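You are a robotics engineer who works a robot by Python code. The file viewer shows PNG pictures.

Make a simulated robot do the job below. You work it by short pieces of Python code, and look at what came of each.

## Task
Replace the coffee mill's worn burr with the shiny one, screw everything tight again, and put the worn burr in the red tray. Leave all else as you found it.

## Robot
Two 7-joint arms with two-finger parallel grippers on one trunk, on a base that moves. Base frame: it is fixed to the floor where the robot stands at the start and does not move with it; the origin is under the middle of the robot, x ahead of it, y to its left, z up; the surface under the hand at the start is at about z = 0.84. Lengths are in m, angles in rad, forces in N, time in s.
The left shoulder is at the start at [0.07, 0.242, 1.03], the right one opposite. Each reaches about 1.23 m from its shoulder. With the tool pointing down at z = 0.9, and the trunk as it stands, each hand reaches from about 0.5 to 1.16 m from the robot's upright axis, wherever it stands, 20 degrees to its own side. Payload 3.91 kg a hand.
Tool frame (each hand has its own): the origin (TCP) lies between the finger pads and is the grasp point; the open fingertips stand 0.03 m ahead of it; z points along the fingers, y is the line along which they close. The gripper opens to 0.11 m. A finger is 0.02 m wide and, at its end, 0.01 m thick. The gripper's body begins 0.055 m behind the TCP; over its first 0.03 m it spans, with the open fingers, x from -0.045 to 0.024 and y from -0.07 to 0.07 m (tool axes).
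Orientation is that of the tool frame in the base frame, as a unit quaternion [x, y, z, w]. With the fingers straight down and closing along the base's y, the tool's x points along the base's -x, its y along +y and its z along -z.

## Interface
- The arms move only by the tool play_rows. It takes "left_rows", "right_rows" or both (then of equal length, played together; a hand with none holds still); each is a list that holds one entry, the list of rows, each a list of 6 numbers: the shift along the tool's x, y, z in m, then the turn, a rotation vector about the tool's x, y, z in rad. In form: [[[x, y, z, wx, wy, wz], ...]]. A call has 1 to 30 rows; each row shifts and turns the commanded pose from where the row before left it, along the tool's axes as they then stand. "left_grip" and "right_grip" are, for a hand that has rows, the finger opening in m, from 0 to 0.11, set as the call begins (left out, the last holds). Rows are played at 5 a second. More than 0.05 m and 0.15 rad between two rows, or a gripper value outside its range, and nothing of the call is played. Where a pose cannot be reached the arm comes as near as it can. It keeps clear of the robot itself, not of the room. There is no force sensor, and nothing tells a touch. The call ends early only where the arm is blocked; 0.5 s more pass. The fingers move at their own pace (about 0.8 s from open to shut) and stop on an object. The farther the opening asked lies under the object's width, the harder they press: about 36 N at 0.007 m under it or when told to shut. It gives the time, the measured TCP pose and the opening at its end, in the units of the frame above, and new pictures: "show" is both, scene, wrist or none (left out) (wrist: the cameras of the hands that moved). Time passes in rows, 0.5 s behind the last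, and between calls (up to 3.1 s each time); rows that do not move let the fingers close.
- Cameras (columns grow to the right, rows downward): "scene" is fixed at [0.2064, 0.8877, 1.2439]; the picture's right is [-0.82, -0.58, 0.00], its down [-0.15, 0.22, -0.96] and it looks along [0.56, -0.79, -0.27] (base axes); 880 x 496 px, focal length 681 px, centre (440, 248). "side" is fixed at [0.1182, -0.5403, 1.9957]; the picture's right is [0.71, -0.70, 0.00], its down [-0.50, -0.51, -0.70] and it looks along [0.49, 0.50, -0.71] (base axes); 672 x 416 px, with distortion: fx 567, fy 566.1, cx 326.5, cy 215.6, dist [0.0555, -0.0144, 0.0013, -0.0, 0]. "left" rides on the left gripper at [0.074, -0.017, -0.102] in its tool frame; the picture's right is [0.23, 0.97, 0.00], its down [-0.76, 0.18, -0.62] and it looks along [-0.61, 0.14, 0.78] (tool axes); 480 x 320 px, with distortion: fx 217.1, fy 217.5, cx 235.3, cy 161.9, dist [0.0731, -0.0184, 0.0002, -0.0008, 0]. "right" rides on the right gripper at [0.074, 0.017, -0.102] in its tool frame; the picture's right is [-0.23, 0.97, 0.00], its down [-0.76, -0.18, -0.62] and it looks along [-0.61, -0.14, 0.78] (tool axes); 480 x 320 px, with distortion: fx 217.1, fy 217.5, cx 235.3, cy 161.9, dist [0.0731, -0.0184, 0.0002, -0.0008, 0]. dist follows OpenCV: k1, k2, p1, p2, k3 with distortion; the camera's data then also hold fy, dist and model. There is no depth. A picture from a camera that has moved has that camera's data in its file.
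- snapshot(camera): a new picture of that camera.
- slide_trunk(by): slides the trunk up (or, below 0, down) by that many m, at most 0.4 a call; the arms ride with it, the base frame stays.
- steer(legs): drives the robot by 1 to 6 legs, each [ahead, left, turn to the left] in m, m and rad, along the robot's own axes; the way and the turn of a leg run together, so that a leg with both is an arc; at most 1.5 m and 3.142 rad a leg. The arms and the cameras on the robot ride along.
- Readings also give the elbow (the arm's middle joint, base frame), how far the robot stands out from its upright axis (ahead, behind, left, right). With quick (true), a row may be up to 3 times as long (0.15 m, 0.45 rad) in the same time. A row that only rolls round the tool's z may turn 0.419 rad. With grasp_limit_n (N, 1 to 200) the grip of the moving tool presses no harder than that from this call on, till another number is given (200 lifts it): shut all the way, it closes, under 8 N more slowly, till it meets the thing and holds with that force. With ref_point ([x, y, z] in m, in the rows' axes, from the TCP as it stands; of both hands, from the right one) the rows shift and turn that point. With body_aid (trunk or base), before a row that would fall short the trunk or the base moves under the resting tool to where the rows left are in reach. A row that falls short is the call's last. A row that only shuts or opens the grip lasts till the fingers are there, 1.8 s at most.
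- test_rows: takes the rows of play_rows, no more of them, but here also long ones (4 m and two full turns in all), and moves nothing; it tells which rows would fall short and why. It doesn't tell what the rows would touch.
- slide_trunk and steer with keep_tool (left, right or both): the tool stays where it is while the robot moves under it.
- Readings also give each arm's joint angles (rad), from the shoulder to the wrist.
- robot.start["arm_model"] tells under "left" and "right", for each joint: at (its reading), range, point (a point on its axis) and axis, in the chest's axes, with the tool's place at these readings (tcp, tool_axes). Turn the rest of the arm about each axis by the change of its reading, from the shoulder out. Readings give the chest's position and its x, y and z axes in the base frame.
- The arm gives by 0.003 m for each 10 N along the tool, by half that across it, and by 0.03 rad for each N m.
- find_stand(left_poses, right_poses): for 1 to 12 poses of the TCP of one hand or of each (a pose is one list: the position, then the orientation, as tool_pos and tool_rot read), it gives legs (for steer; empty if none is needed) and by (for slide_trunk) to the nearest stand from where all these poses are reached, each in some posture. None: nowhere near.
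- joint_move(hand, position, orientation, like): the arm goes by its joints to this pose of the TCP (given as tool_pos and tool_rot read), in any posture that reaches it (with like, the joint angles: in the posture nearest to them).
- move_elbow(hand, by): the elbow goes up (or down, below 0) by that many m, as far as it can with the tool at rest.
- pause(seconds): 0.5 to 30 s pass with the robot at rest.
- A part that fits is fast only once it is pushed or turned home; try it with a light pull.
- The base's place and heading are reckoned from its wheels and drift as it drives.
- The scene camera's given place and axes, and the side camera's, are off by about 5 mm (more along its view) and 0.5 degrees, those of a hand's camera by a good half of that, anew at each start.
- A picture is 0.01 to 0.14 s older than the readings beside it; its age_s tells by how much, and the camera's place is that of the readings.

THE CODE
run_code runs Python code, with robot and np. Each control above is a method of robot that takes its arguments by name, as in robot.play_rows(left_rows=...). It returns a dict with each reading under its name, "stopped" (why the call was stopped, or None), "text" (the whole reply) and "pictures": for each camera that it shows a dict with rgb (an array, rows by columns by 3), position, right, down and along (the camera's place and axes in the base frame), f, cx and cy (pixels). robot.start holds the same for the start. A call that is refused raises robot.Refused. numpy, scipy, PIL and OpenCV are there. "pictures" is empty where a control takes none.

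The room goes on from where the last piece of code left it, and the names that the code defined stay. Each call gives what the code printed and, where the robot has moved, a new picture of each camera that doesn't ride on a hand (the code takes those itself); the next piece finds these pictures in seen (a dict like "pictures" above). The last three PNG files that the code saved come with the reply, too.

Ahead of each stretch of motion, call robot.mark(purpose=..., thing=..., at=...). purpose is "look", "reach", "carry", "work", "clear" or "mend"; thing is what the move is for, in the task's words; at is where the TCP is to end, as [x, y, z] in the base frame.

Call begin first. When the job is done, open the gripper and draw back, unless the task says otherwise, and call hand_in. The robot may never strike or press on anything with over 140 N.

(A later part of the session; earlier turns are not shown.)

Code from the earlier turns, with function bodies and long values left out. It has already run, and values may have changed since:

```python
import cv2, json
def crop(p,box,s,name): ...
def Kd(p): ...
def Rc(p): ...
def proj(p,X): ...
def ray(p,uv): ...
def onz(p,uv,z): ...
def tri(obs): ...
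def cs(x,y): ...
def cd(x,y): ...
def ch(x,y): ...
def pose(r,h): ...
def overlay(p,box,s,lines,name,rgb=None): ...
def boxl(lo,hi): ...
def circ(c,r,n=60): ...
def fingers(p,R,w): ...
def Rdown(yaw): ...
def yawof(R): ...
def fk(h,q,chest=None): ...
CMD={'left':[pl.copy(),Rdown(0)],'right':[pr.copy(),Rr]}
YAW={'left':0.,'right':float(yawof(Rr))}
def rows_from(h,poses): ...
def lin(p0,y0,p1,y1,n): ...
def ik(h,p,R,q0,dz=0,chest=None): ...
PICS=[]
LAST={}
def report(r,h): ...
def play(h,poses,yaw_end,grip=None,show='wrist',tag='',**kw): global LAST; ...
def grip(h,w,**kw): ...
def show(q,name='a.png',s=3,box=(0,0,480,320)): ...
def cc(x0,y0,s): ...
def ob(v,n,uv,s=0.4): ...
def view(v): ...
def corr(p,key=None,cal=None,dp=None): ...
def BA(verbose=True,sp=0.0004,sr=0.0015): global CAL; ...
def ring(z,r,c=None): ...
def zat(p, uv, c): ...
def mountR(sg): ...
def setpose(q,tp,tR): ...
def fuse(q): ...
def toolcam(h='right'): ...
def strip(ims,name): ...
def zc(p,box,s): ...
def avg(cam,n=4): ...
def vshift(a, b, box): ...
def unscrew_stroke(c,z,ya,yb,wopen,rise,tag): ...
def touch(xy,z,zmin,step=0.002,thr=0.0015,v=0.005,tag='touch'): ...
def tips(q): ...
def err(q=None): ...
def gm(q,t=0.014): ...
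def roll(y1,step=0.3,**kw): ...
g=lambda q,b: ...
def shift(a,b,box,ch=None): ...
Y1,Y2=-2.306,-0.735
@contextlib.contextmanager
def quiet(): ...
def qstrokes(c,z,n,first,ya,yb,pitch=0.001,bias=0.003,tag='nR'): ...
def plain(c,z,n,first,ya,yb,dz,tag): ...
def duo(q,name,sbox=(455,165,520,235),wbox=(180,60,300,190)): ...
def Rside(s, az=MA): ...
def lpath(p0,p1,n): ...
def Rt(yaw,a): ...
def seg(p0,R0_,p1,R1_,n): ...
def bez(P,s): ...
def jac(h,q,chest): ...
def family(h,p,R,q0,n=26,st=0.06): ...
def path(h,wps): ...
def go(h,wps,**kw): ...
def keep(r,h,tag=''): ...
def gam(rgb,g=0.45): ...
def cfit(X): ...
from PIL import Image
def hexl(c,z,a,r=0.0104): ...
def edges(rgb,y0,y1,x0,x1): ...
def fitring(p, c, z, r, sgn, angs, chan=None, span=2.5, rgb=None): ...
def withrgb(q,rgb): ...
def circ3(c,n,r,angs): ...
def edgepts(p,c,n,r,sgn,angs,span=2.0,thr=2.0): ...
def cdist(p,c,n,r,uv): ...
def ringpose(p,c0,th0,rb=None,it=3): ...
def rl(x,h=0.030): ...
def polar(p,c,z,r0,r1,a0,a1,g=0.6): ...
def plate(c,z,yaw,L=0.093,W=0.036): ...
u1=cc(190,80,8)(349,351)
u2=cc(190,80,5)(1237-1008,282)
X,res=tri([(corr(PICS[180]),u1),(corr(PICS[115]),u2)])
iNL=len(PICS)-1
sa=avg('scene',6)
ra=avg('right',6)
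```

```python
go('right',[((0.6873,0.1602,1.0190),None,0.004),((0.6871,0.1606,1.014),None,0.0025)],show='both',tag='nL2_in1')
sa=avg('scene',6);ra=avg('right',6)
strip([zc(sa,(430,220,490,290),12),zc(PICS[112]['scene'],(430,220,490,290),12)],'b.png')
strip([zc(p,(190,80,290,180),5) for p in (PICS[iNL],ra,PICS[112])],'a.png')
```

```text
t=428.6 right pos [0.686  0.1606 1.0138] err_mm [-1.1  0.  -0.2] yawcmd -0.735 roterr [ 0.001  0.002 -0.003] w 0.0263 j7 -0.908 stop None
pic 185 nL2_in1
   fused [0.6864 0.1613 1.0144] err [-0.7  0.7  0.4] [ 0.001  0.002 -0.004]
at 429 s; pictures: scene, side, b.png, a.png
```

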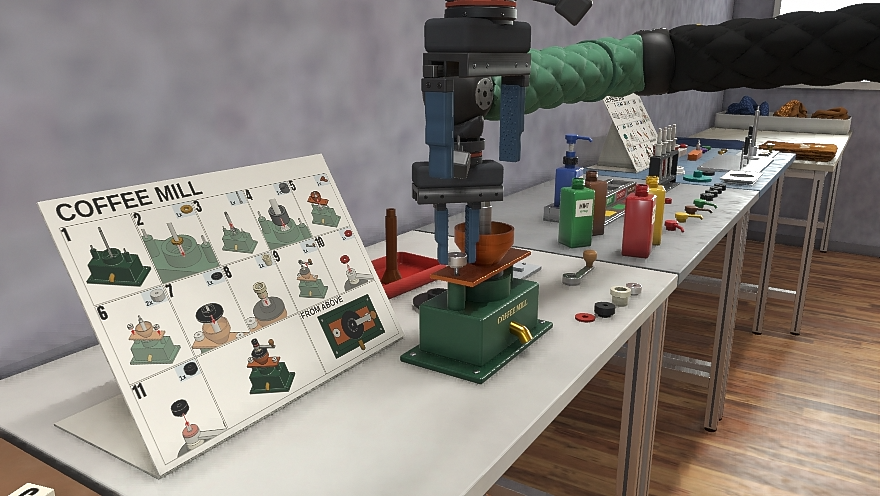

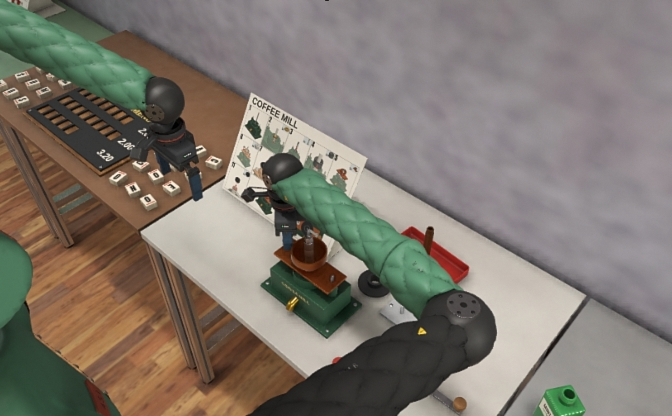

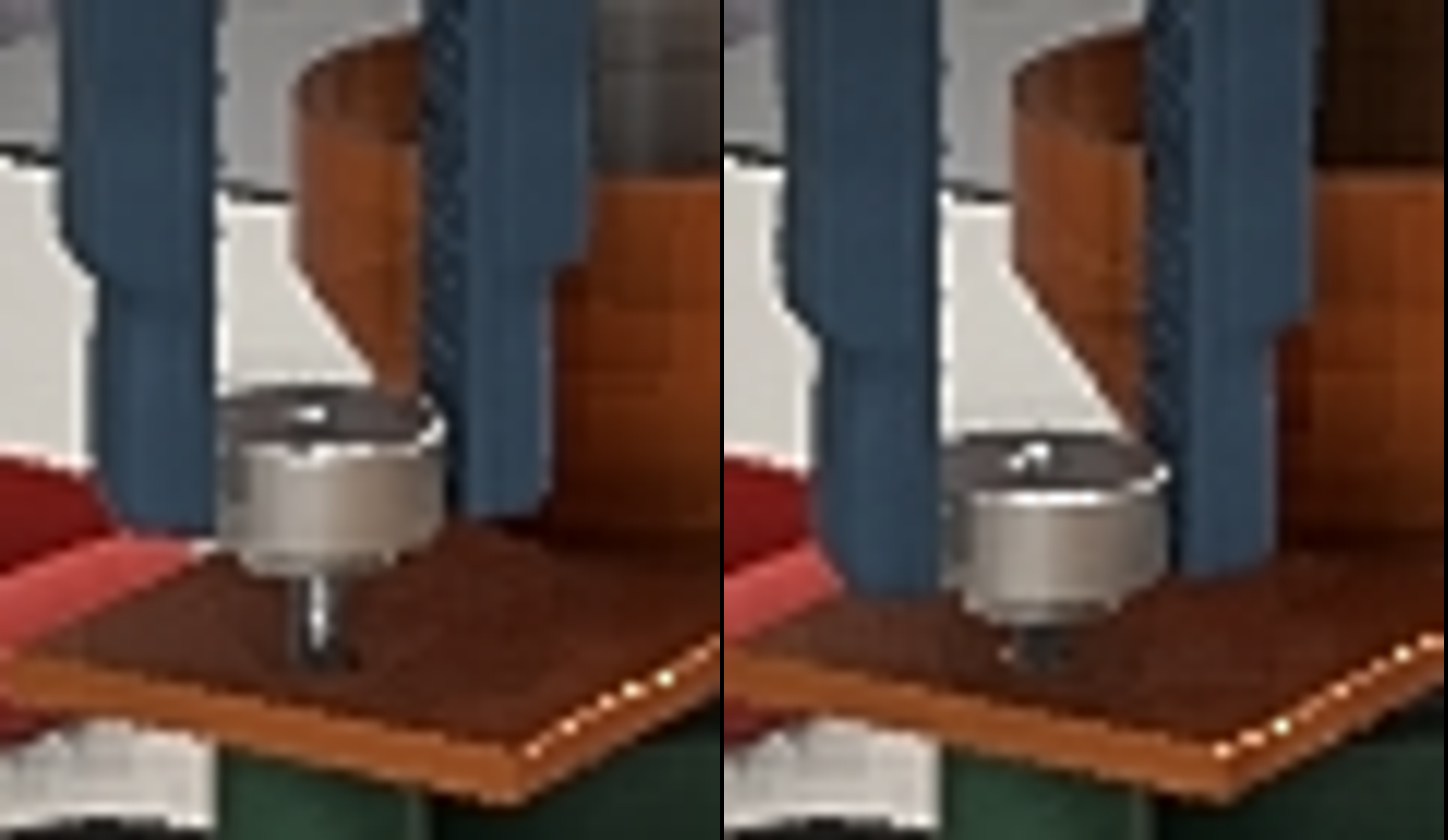

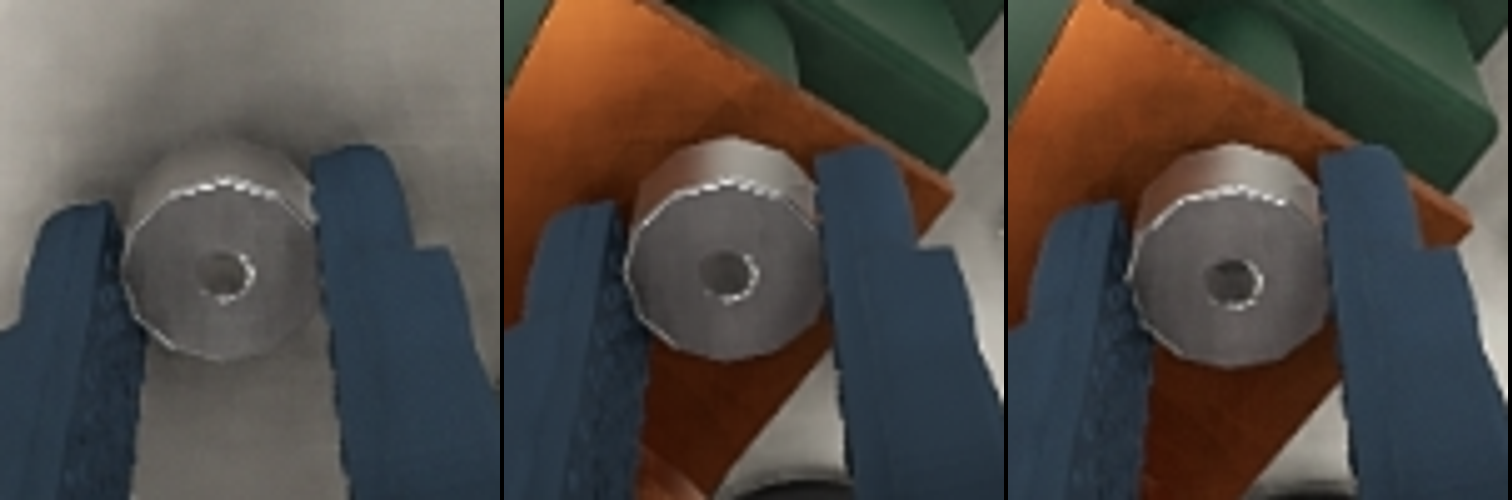

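```python
NLT=(0.6866,0.1614)
go('right',[((*NLT,1.0025),None,0.003)],show='both',tag='nL2_in2')
robot.mark(purpose='work',thing='screw the left thumb nut tight',at=[0.6863,0.162,1.0005])
if 1.003<PICS[-1]['tp'][2]<1.0075:
    go('right',[(None,Y1)],show='both',tag='nL2_t0')
sa=avg('scene',4);ra=avg('right',4)
strip([zc(p,(430,220,490,290),8.5) for p in (PICS[-2]['scene'],sa,PICS[112]['scene'])],'b.png')
strip([zc(p,(190,80,290,180),5) for p in (PICS[-2],ra,PICS[111])],'a.png')
```

```text
t=429.6 right pos [0.6863 0.1624 1.0058] err_mm [-0.3  1.   3.3] yawcmd -0.735 roterr [-0.002  0.001 -0.006] w 0.0263 j7 -0.906 stop None
pic 186 nL2_in2
   fused [0.6862 0.1621 1.0054] err [-0.4  0.7  2.9] [-0.     0.002 -0.006]
t=430.9 right pos [0.6852 0.1631 1.0041] err_mm [-1.4  1.7  1.6] yawcmd -2.306 roterr [-0.004  0.005  0.   ] w 0.0263 j7 0.653 stop None
pic 187 nL2_t0
   fused [0.6855 0.1624 1.0054] err [-1.1  1.   2.9] [-0.004  0.004 -0.001]
at 431 s; pictures: scene, side, b.png, a.png
```

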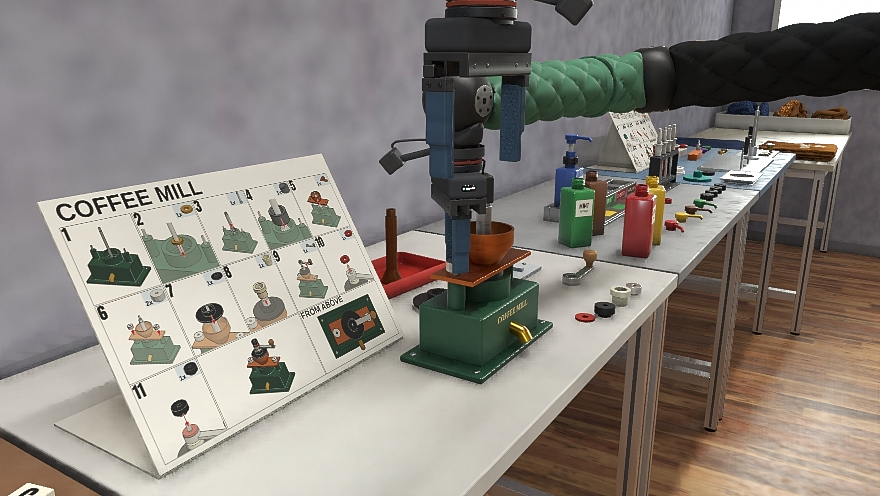

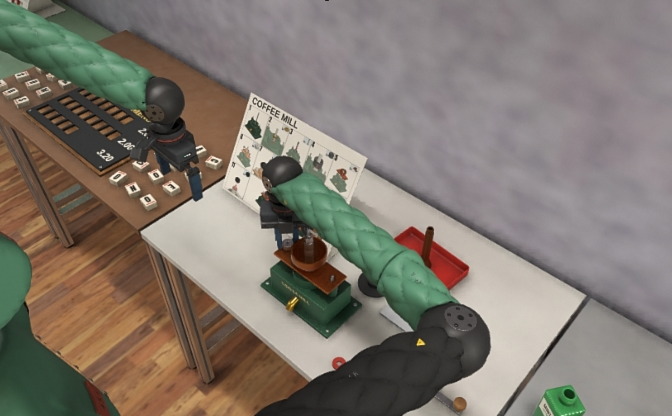

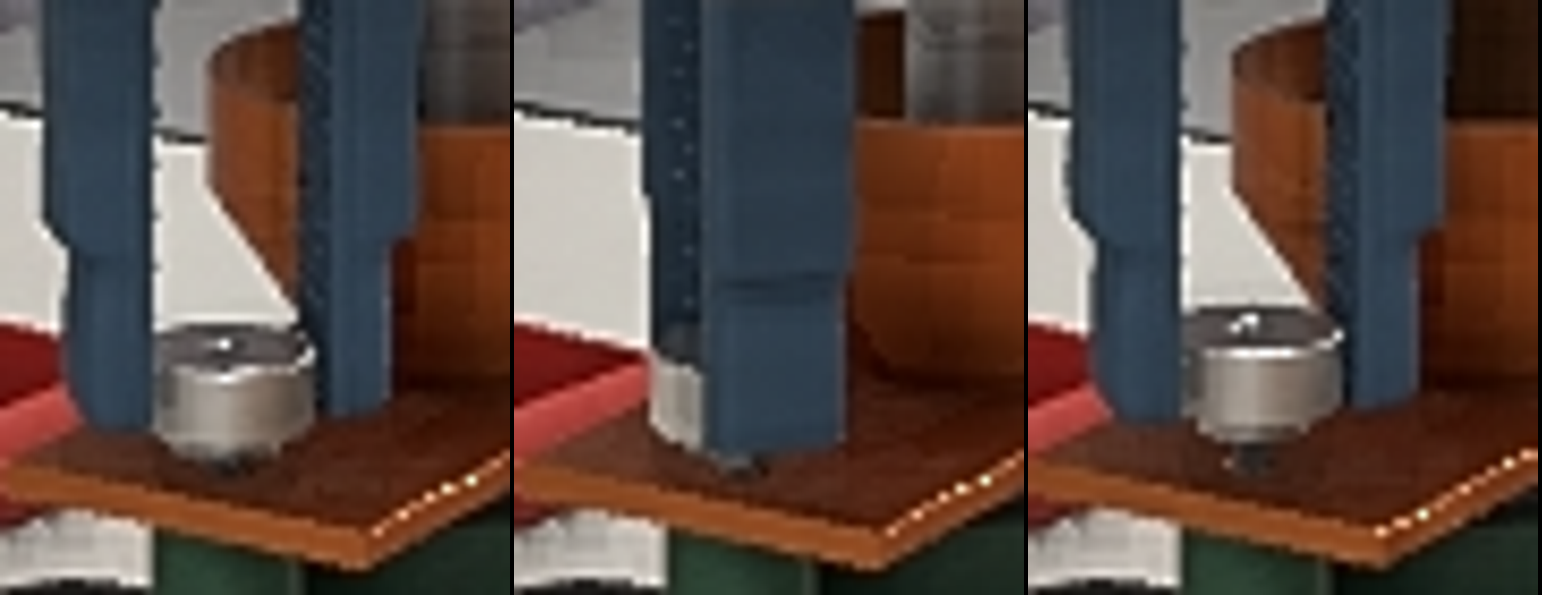

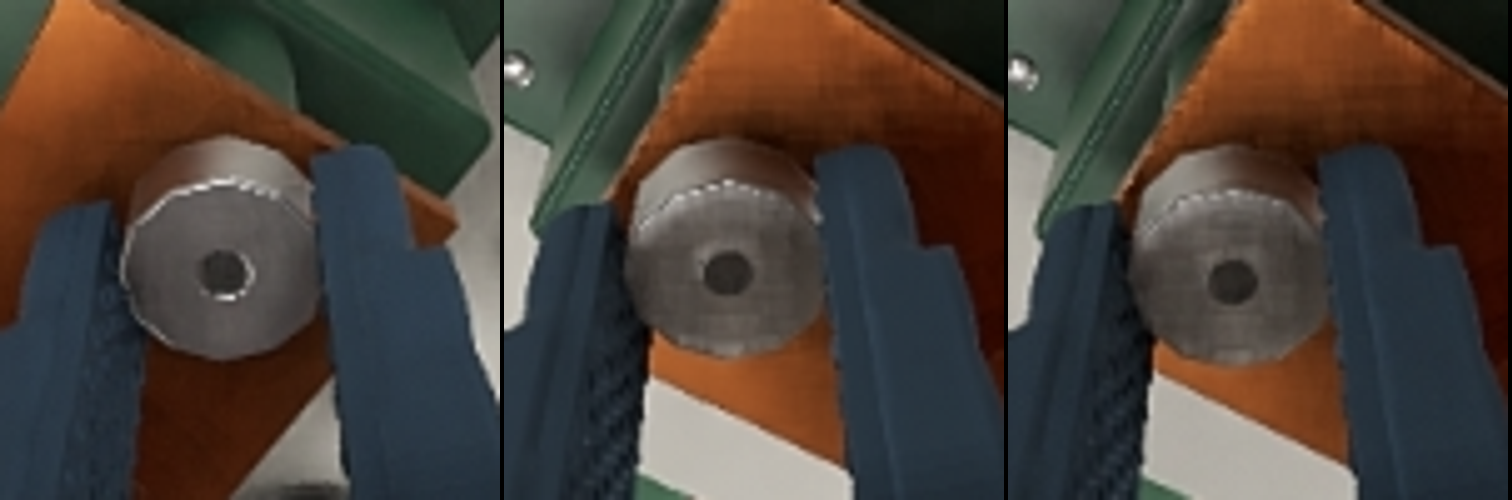

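```python
def tstrokes(c,zs,press,ya,yb,wopen=0.033,tag='t',lim=0.016):
    for z,pz in zip(zs,press):
        with quiet():
            grip('right',wopen,show=None)
            cur=CMD['right'][0]
            go('right',([((*c,z),None)] if np.linalg.norm(cur-[*c,z])>0.0004 else [])+[(None,ya)],show=None)
            grip('right',0.0,show='both',tag=tag+'_c');a=PICS[-1];w=LAST['right_width']
            go('right',([((*c,z-pz),None)] if pz else [])+[(None,yb)],show='both',tag=tag);b=PICS[-1]
        e=(b['tR']*Rdown(yb).inv()).as_rotvec()
        print(f"z {z:.4f} w {w}->{LAST['right_width']} closed {a['tp']} end {b['tp']} dz {(b['tp'][2]-a['tp'][2])*1e3:.1f}",np.round(e,3),len(PICS)-1)
        if e[2]>lim or LAST['right_width']-w>0.0005: print('resists');return True
    return False
NLT=(0.6863,0.1619)
tstrokes(NLT,[1.0025,1.001,1.0005,1.0005],[0.0015,0.0015,0.001,0.0],Y2,Y1,tag='nL2')
strip([zc(PICS[i]['scene'],(438,252,478,288),8) for i in (186,188,190,192,194)],'b.png')
```

```text
z 1.0025 w 0.0261->0.0261 closed [0.6858 0.1624 1.0023] end [0.6859 0.1622 1.0014] dz -0.9 [-0.001  0.004  0.004] 189
z 1.0010 w 0.0263->0.0262 closed [0.6858 0.1626 1.0007] end [0.6863 0.1624 1.0005] dz -0.2 [-0.001  0.002  0.001] 191
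z 1.0005 w 0.0262->0.0261 closed [0.6852 0.1634 1.0005] end [0.6867 0.164  1.0002] dz -0.3 [-0.     0.003 -0.002] 193
z 1.0005 w 0.0262->0.0262 closed [0.6857 0.1626 0.9997] end [0.6862 0.1631 1.    ] dz 0.3 [-0.003  0.001 -0.001] 195
at 447 s; pictures: scene, side, b.png
```

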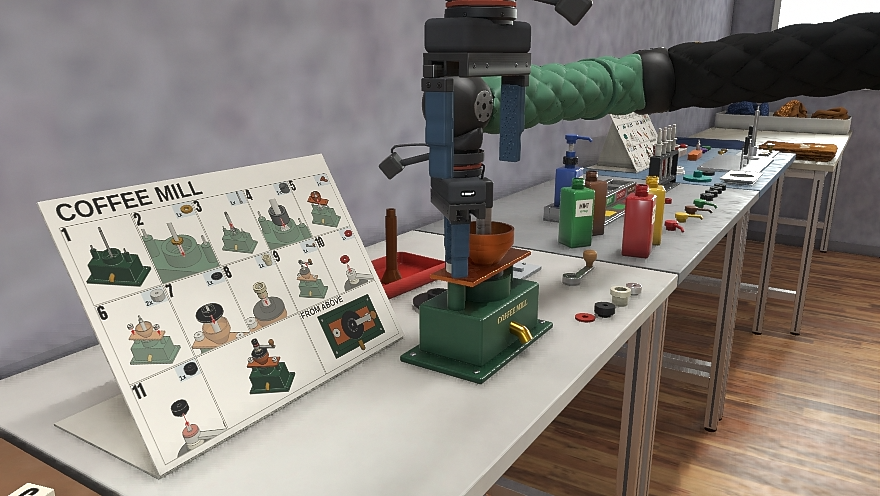

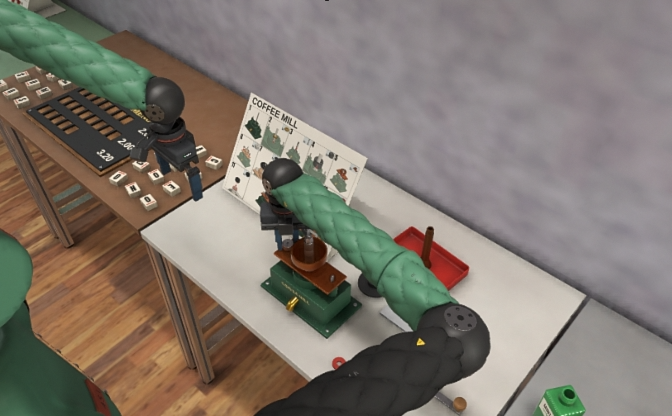

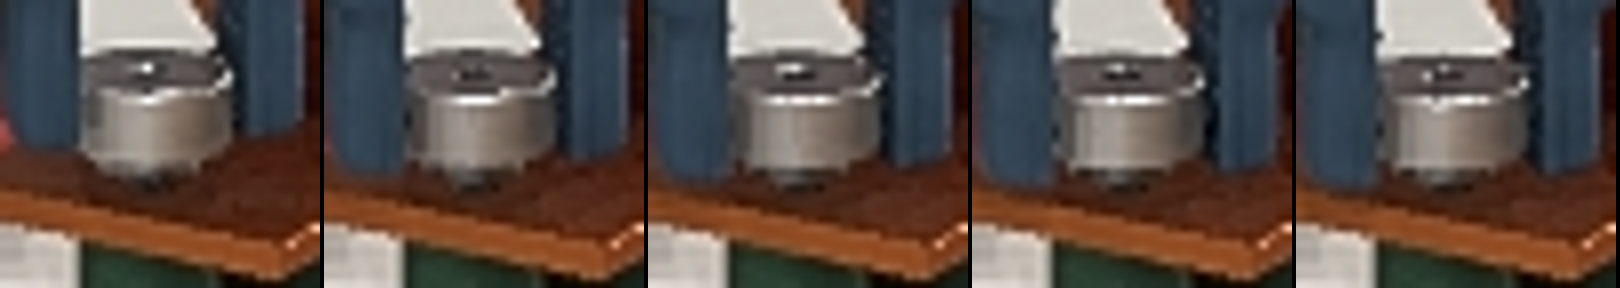

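```python
n0=len(PICS)
r=tstrokes(NLT,[1.0005]*10,[0]*10,Y2,Y1,tag='nL2')
strip([zc(PICS[i]['scene'],(438,252,478,288),8) for i in (186,194,len(PICS)-6,len(PICS)-2,92)],'b.png')
```

```text
z 1.0005 w 0.0262->0.0261 closed [0.6857 0.1629 0.9999] end [0.6856 0.1622 0.9999] dz -0.1 [-0.002  0.004 -0.006] 197
z 1.0005 w 0.0263->0.0262 closed [0.6856 0.1627 1.    ] end [0.6861 0.1627 0.9999] dz -0.1 [ 0.     0.003 -0.003] 199
z 1.0005 w 0.0264->0.0264 closed [0.6861 0.1619 0.9994] end [0.6849 0.1625 0.9999] dz 0.5 [-0.004  0.005 -0.   ] 201
z 1.0005 w 0.0263->0.0263 closed [0.6862 0.1616 1.0005] end [0.6861 0.1624 0.9996] dz -0.9 [-0.002  0.001 -0.007] 203
z 1.0005 w 0.0261->0.0261 closed [0.6857 0.1627 1.0003] end [0.6861 0.1626 1.0007] dz 0.3 [-0.001  0.002 -0.005] 205
z 1.0005 w 0.0262->0.0262 closed [0.6846 0.1618 1.0003] end [0.6869 0.1627 0.9997] dz -0.6 [-0.002  0.    -0.004] 207
z 1.0005 w 0.0262->0.0262 closed [0.6865 0.1627 0.9992] end [0.6868 0.1628 0.9994] dz 0.2 [-0.001  0.004 -0.003] 209
z 1.0005 w 0.0263->0.0263 closed [0.6864 0.1628 1.0002] end [0.6862 0.1627 1.0002] dz 0.0 [-0.002  0.004 -0.005] 211
z 1.0005 w 0.0261->0.0261 closed [0.6862 0.1624 0.9998] end [0.6861 0.1631 1.0004] dz 0.6 [-0.005  0.003 -0.   ] 213
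z 1.0005 w 0.026->0.026 closed [0.6852 0.1632 1.    ] end [0.6862 0.1636 0.9996] dz -0.4 [-0.     0.002 -0.009] 215
at 485 s; pictures: scene, side, b.png
```

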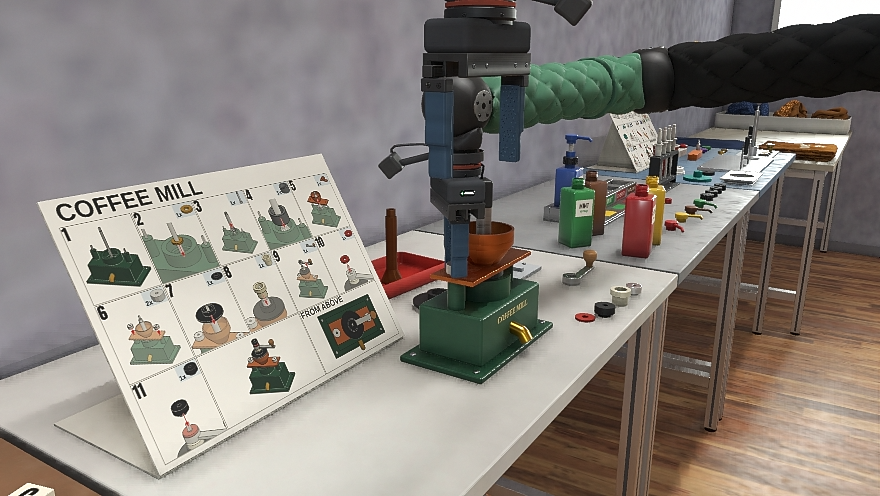

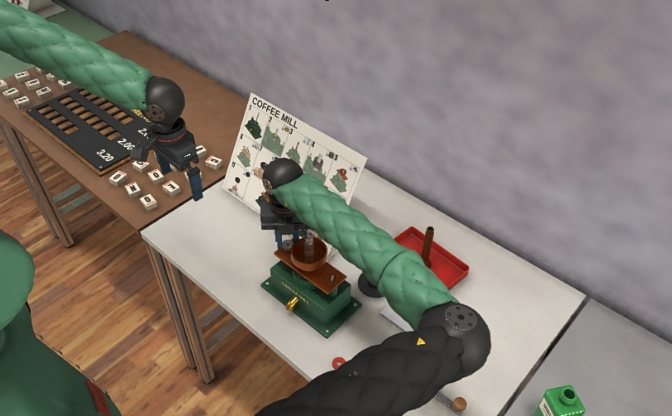

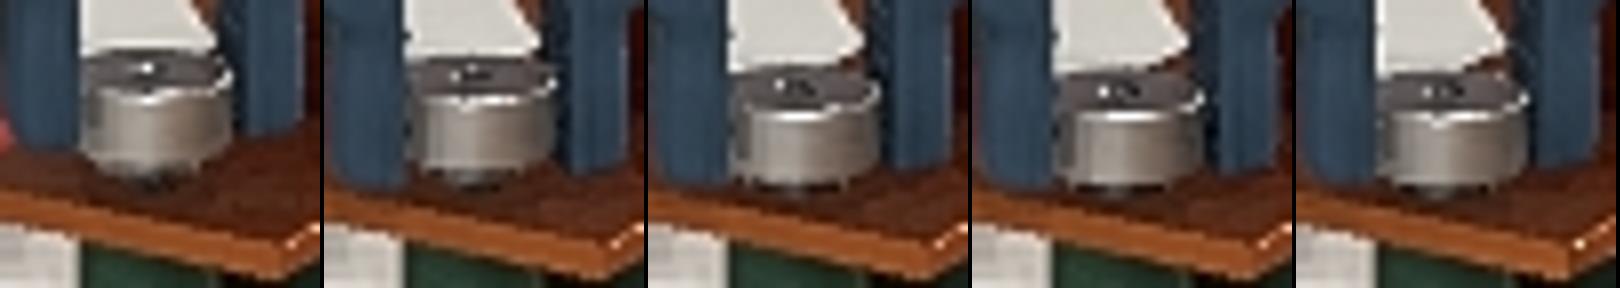

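```python
def fine(c,z,ya,yb,n=6,wopen=0.033,tag='f',regrip=True,lim=0.016):
    with quiet():
        if regrip:
            grip('right',wopen,show=None)
            cur=CMD['right'][0]
            go('right',([((*c,z),None)] if np.linalg.norm(cur-[*c,z])>0.0004 else [])+[(None,ya)],show=None)
            grip('right',0.0,show='both',tag=tag+'_c')
    w=LAST['right_width'];print('closed',w,len(PICS)-1)
    y0=YAW['right']
    for k in range(1,n+1):
        y=y0+(yb-y0)*k/n
        with quiet(): go('right',[(None,y)],show='both',tag=tag);b=PICS[-1]
        e=(b['tR']*Rdown(y).inv()).as_rotvec()
        print(f"yaw {y:.3f} w {LAST['right_width']} {b['tp']}",np.round(e,3),len(PICS)-1)
        if e[2]>lim or LAST['right_width']-w>0.0004: print('resists');return True
    return False
r=fine(NLT,1.0005,Y2,Y1,n=4,tag='nL2f')
strip([zc(PICS[i],(205,100,265,160),5) for i in range(len(PICS)-5,len(PICS))],'a.png')
```

```text
closed 0.0261 216
yaw -1.128 w 0.0261 [0.686  0.1626 0.9998] [-0.006  0.002 -0.002] 217
yaw -1.521 w 0.0261 [0.6866 0.1633 1.0007] [-0.004  0.002  0.003] 218
yaw -1.913 w 0.0261 [0.6862 0.1629 1.001 ] [-0.003  0.001 -0.003] 219
yaw -2.306 w 0.0261 [0.6858 0.1623 1.0008] [-0.     0.002 -0.001] 220
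at 491 s; pictures: scene, side, a.png
```

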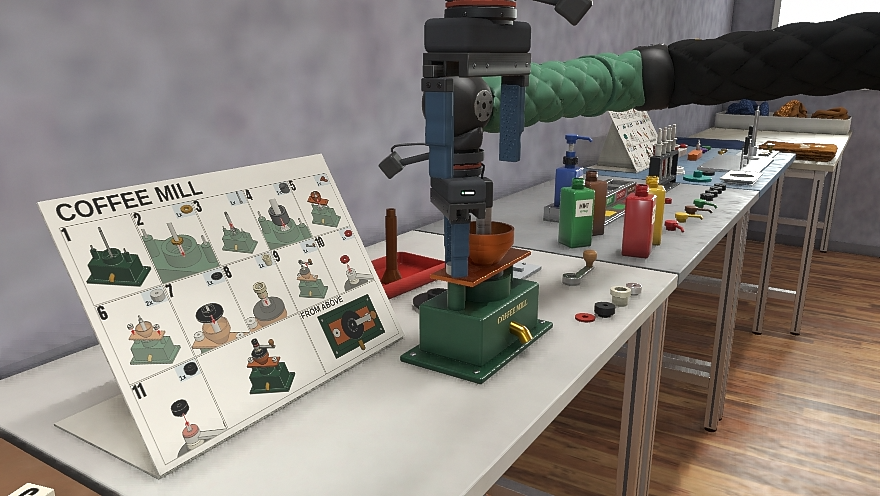

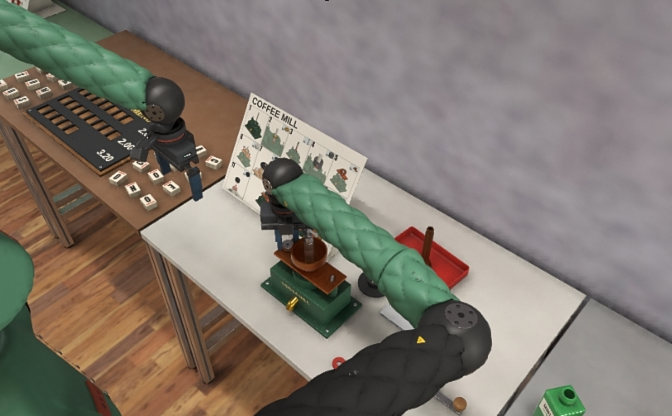

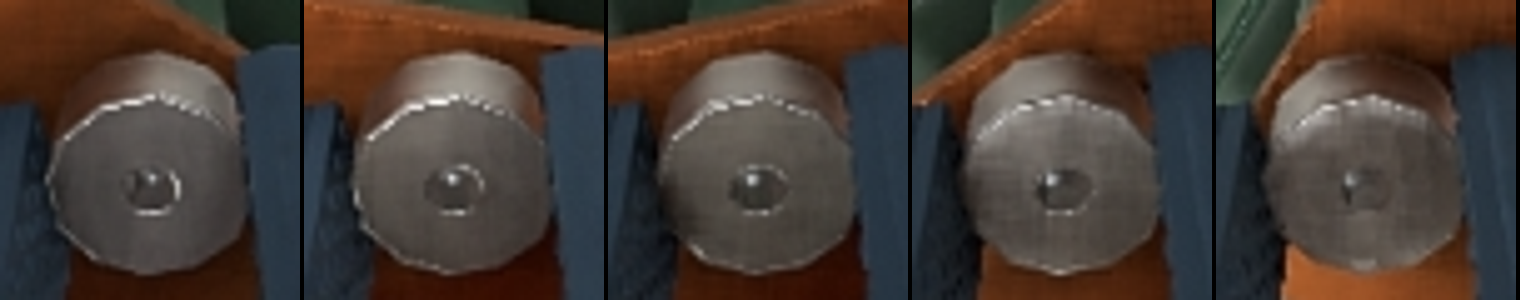

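```python
n0=len(PICS)
r=fine(NLT,1.0005,Y2,Y1,n=6,tag='nL2f')
strip([zc(PICS[i],(205,100,265,160),3.7) for i in range(n0,len(PICS))],'a.png')
strip([zc(PICS[i]['scene'],(438,252,478,288),10) for i in (216,n0,92)],'b.png')
```

```text
closed 0.0261 221
yaw -0.997 w 0.0261 [0.6851 0.1627 1.0007] [-0.004  0.001  0.003] 222
yaw -1.259 w 0.0261 [0.6856 0.1633 1.0006] [-0.005  0.003  0.009] 223
yaw -1.521 w 0.0265 [0.6858 0.1638 1.0007] [-0.003  0.001  0.012] 224
yaw -1.782 w 0.0267 [0.6862 0.1625 0.9992] [-0.004  0.002  0.002] 225
resists
at 496 s; pictures: scene, side, a.png, b.png
```

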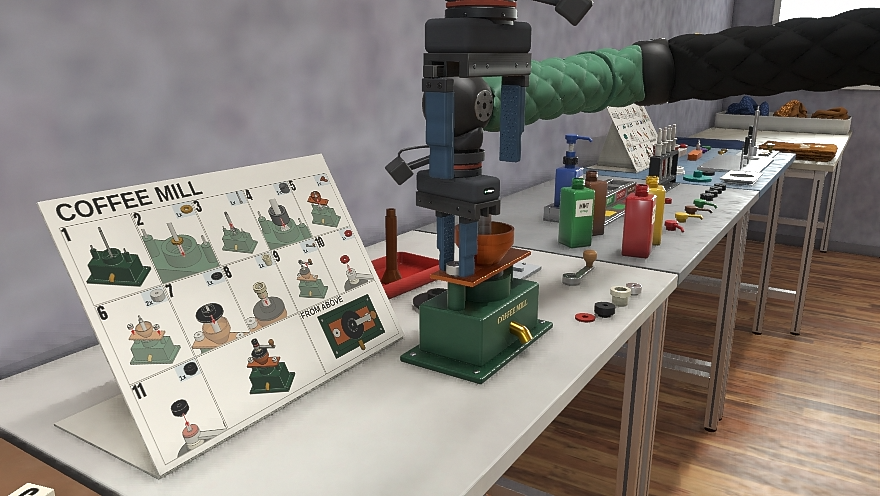

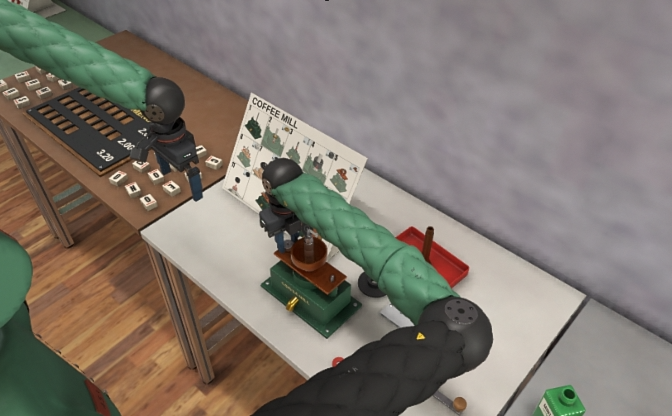

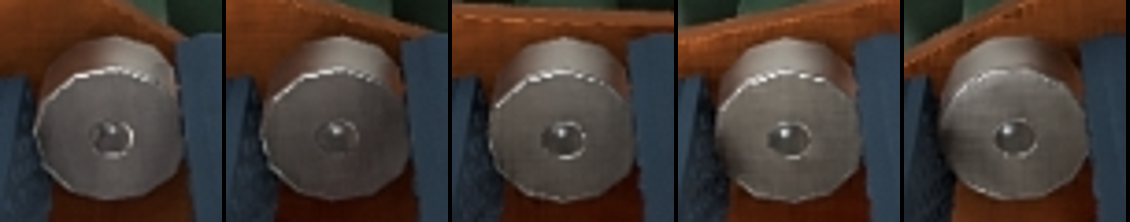

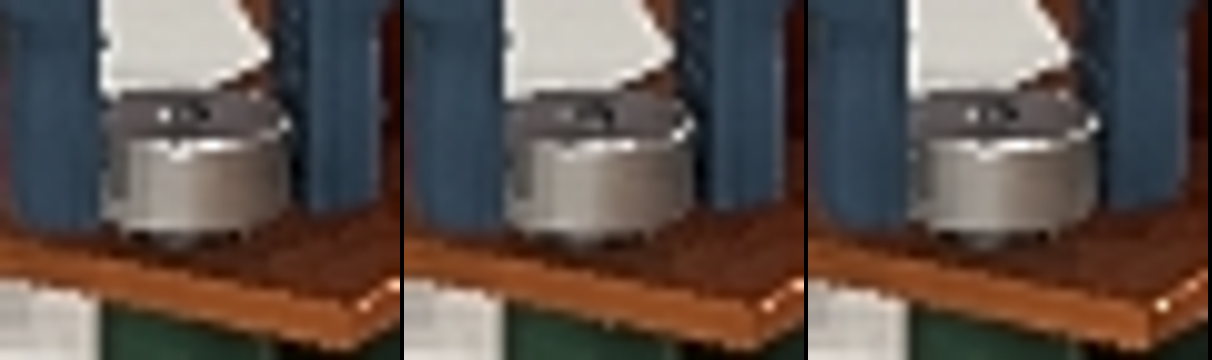

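```python
def topview(q,c,z,half=0.018,res=0.00008,rgb=None,yaw=0.0,g=1.0):
    p=corr(q);a=np.arange(-half,half,res);U,V=np.meshgrid(a,a)
    # picture: right = -y, up = +x (rotated by yaw)
    X=-V;Y=-U;cs,sn=np.cos(yaw),np.sin(yaw)
    P=np.stack([c[0]+cs*X-sn*Y,c[1]+sn*X+cs*Y,np.full_like(X,z)],-1)
    uv=proj(p,P.reshape(-1,3)).reshape(len(a),len(a),2).astype(np.float32)
    im=cv2.remap(q['rgb'] if rgb is None else rgb,uv[...,0],uv[...,1],cv2.INTER_CUBIC)
    return gam(im,g) if g!=1 else im
ims=[topview(PICS[i],PICS[i]['tp'],PICS[i]['tp'][2]-0.0205,0.016,0.0001) for i in (91,221,222,223,224,225)]
for im in ims:
    h=im.shape[0]//2
    for a in range(0,360,30): cv2.line(im,(int(h+140*np.cos(np.radians(a))),int(h+140*np.sin(np.radians(a)))),(int(h+155*np.cos(np.radians(a))),int(h+155*np.sin(np.radians(a)))),(255,255,0),1)
Image.fromarray(np.vstack([np.hstack(ims[:3]),np.hstack(ims[3:])])).resize((1440,960),Image.BICUBIC).save('a.png')
```

```text
at 496 s; pictures: a.png
```

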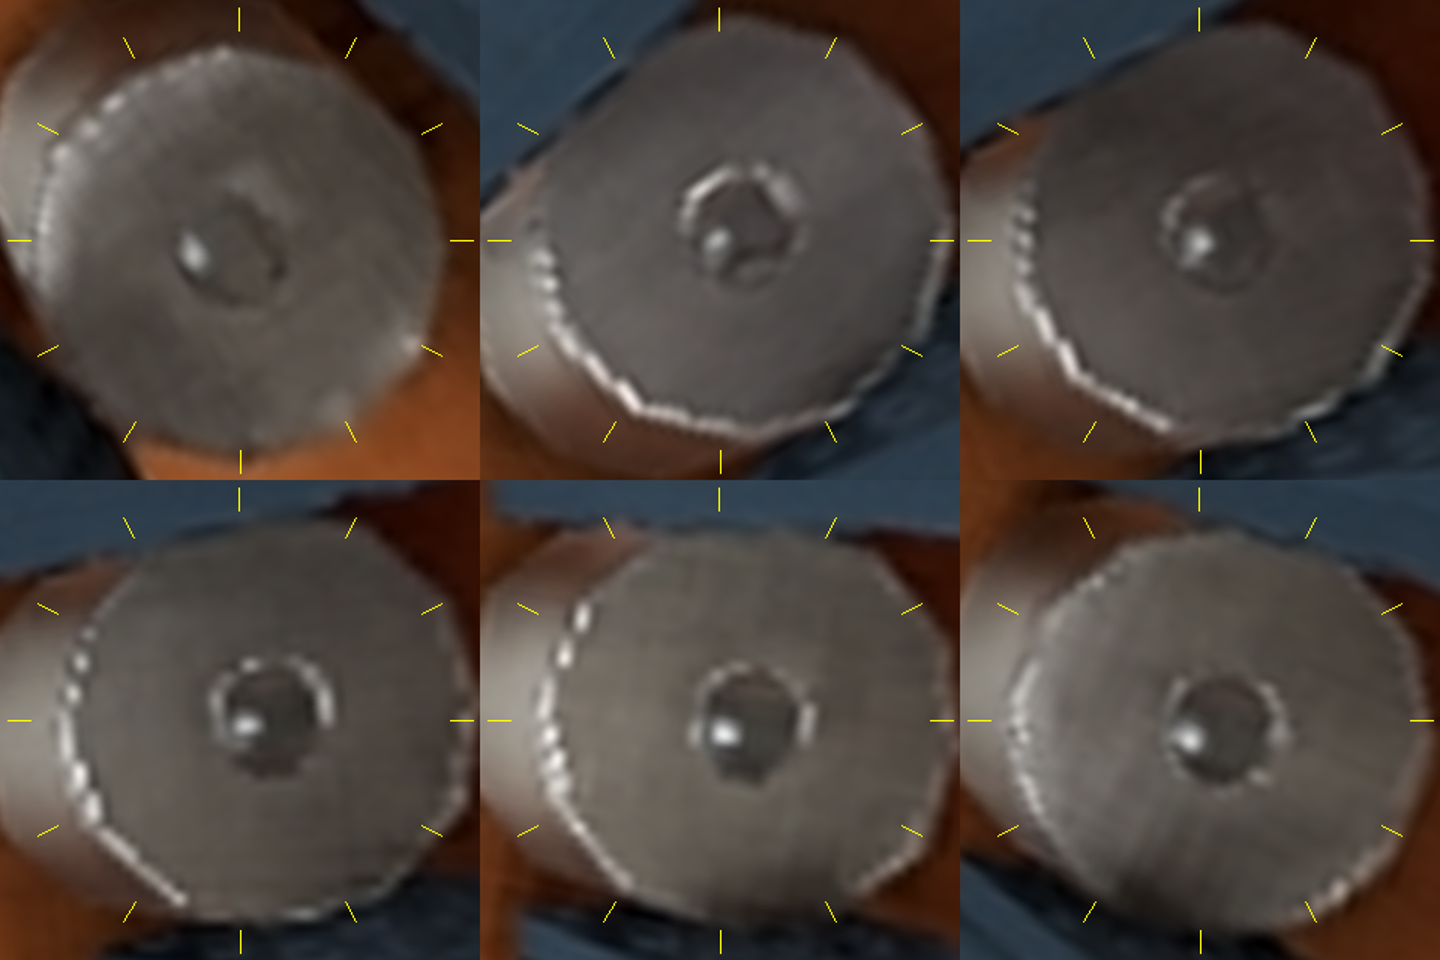

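```python
robot.mark(purpose='clear',thing='left thumb nut',at=[0.6863,0.1619,1.05])
grip('right',0.038,show=None)
go('right',[((0.6863,0.1625,1.04),None,0.02)],show='both',tag='nL2_left')
robot.mark(purpose='reach',thing='right thumb nut',at=[0.5848,-0.2548,0.876])
go('right',[((0.665,0.165,1.06),-1.65),((0.605,0.12,1.06),-1.4),((0.588,-0.05,1.04),-1.0),((0.585,-0.22,0.98),Y2),((0.585,-0.2548,0.93),Y2,0.025),((0.585,-0.2548,0.895),Y2,0.02)],show='both',tag='nR2_hover')
q=PICS[-1];overlay(corr(q),(190,80,290,180),8,[ring(0.856,0.0135,(0.5848,-0.2548))]+tips(q),'a.png')
strip([zc(PICS[i],(190,80,290,180),5) for i in (85,88,89)],'b.png')
```

```text
t=497.0 right pos [0.6859 0.1645 1.0001] err_mm [-0.4  2.6 -0.4] yawcmd -1.782 roterr [-0.004  0.002  0.002] w 0.0376 j7 0.133 stop None
t=497.9 right pos [0.6864 0.163  1.0427] err_mm [0.1 0.5 2.7] yawcmd -1.782 roterr [-0.004  0.002  0.002] w 0.0376 j7 0.138 stop None
pic 226 nL2_left
   fused [0.6863 0.163  1.0427] err [-0.   0.5  2.7] [-0.005  0.002  0.002]
t=503.0 right pos [ 0.5837 -0.2554  0.8944] err_mm [-1.3 -0.6 -0.6] yawcmd -0.735 roterr [-0.001  0.003 -0.004] w 0.0376 j7 -1.211 stop None
pic 227 nR2_hover
   fused [ 0.5842 -0.2545  0.8952] err [-0.8  0.3  0.2] [-0.     0.004 -0.005]
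at 503 s; pictures: scene, side, a.png, b.png
```

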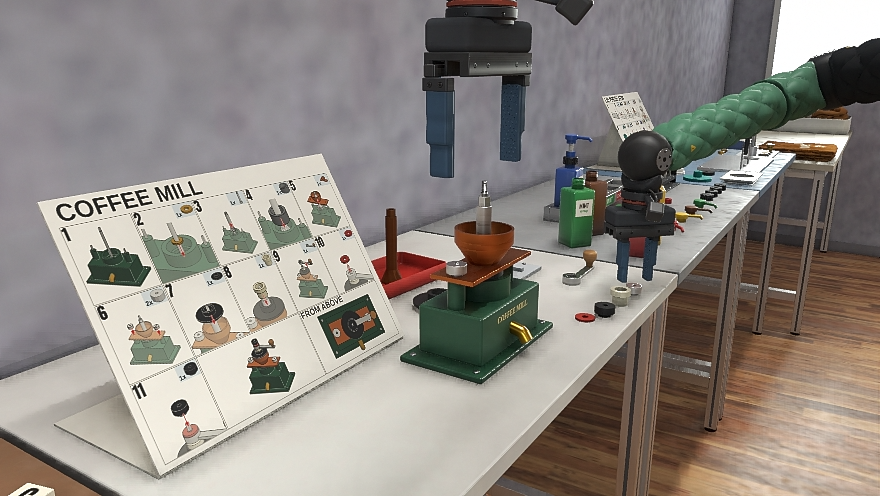

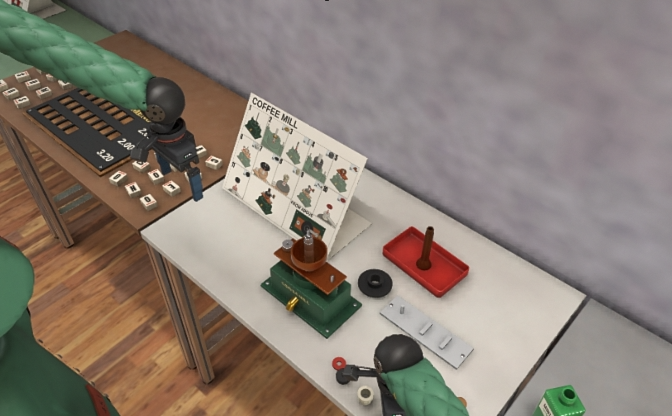

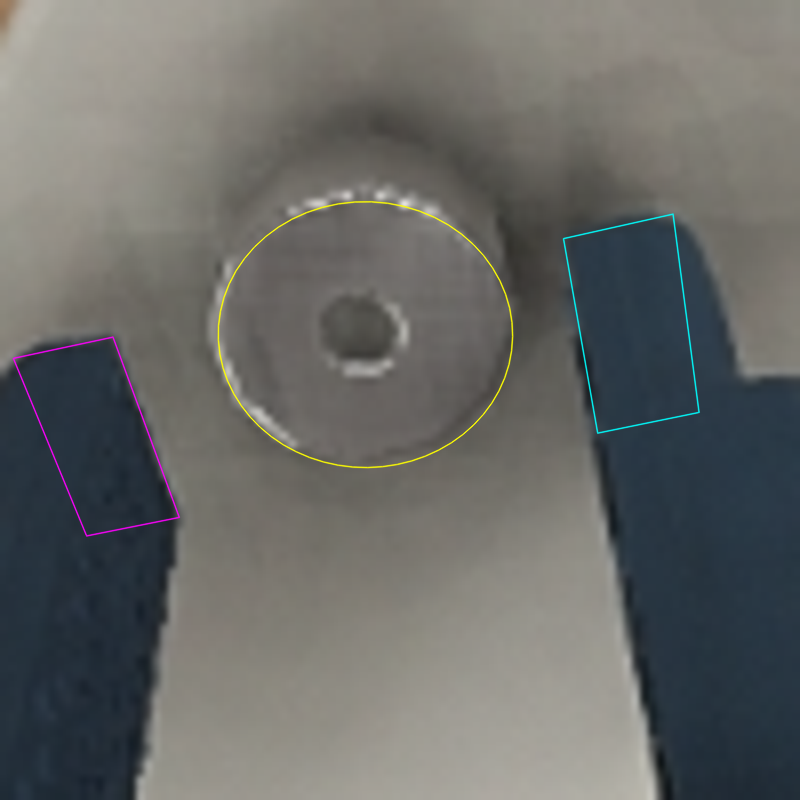

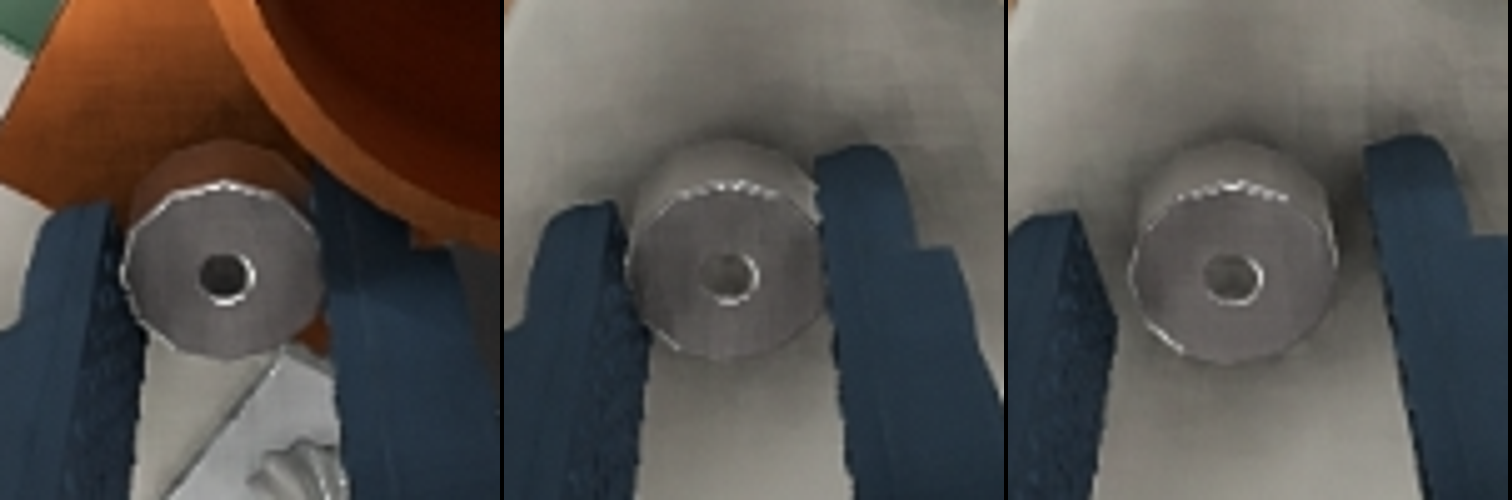

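```python
go('right',[((0.5850,-0.2548,0.8757),None,0.008)],show=None)
grip('right',0.0,show='both',tag='nR2_grip');iNR=len(PICS)-1
robot.mark(purpose='carry',thing='right thumb nut onto its stud',at=[0.6927,0.0192,1.005])
go('right',[((0.585,-0.2548,0.895),None,0.01),((0.59,-0.24,0.96),None),((0.63,-0.15,1.02),None),((0.68,-0.045,1.04),None),((0.6927,0.0,1.034),None,0.02),((0.6929,0.0180,1.026),None,0.008),((0.6929,0.0185,1.0212),None,0.005)],show='both',tag='nR2_over')
ra=avg('right',6);sa=avg('scene',6);da=avg('side',6)
strip([zc(p,(190,80,290,180),5) for p in (PICS[iNR],ra,PICS[85])],'a.png')
strip([zc(sa,(480,200,540,270),12),zc(PICS[85]['scene'],(480,200,540,270),12)],'b.png')
crop(da,(305,245,360,300),14,'c.png')
```

```text
t=504.0 right pos [ 0.5836 -0.2543  0.8763] err_mm [-1.4  0.5  0.6] yawcmd -0.735 roterr [-0.001  0.003 -0.008] w 0.0376 j7 -1.21 stop None
t=504.8 right pos [ 0.5833 -0.2548  0.8757] err_mm [-1.7  0.   0. ] yawcmd -0.735 roterr [-0.     0.004 -0.008] w 0.0262 j7 -1.21 stop None
pic 228 nR2_grip
   fused [ 0.5836 -0.2541  0.8752] err [-1.4  0.7 -0.5] [ 0.     0.004 -0.008]
t=509.6 right pos [0.6925 0.0204 1.0213] err_mm [-0.4  1.9  0.1] yawcmd -0.735 roterr [-0.003  0.003 -0.008] w 0.0262 j7 -1.0 stop None
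pic 229 nR2_over
   fused [0.6924 0.0203 1.022 ] err [-0.5  1.8  0.8] [-0.002  0.004 -0.007]
at 510 s; pictures: scene, side, a.png, b.png, c.png
```

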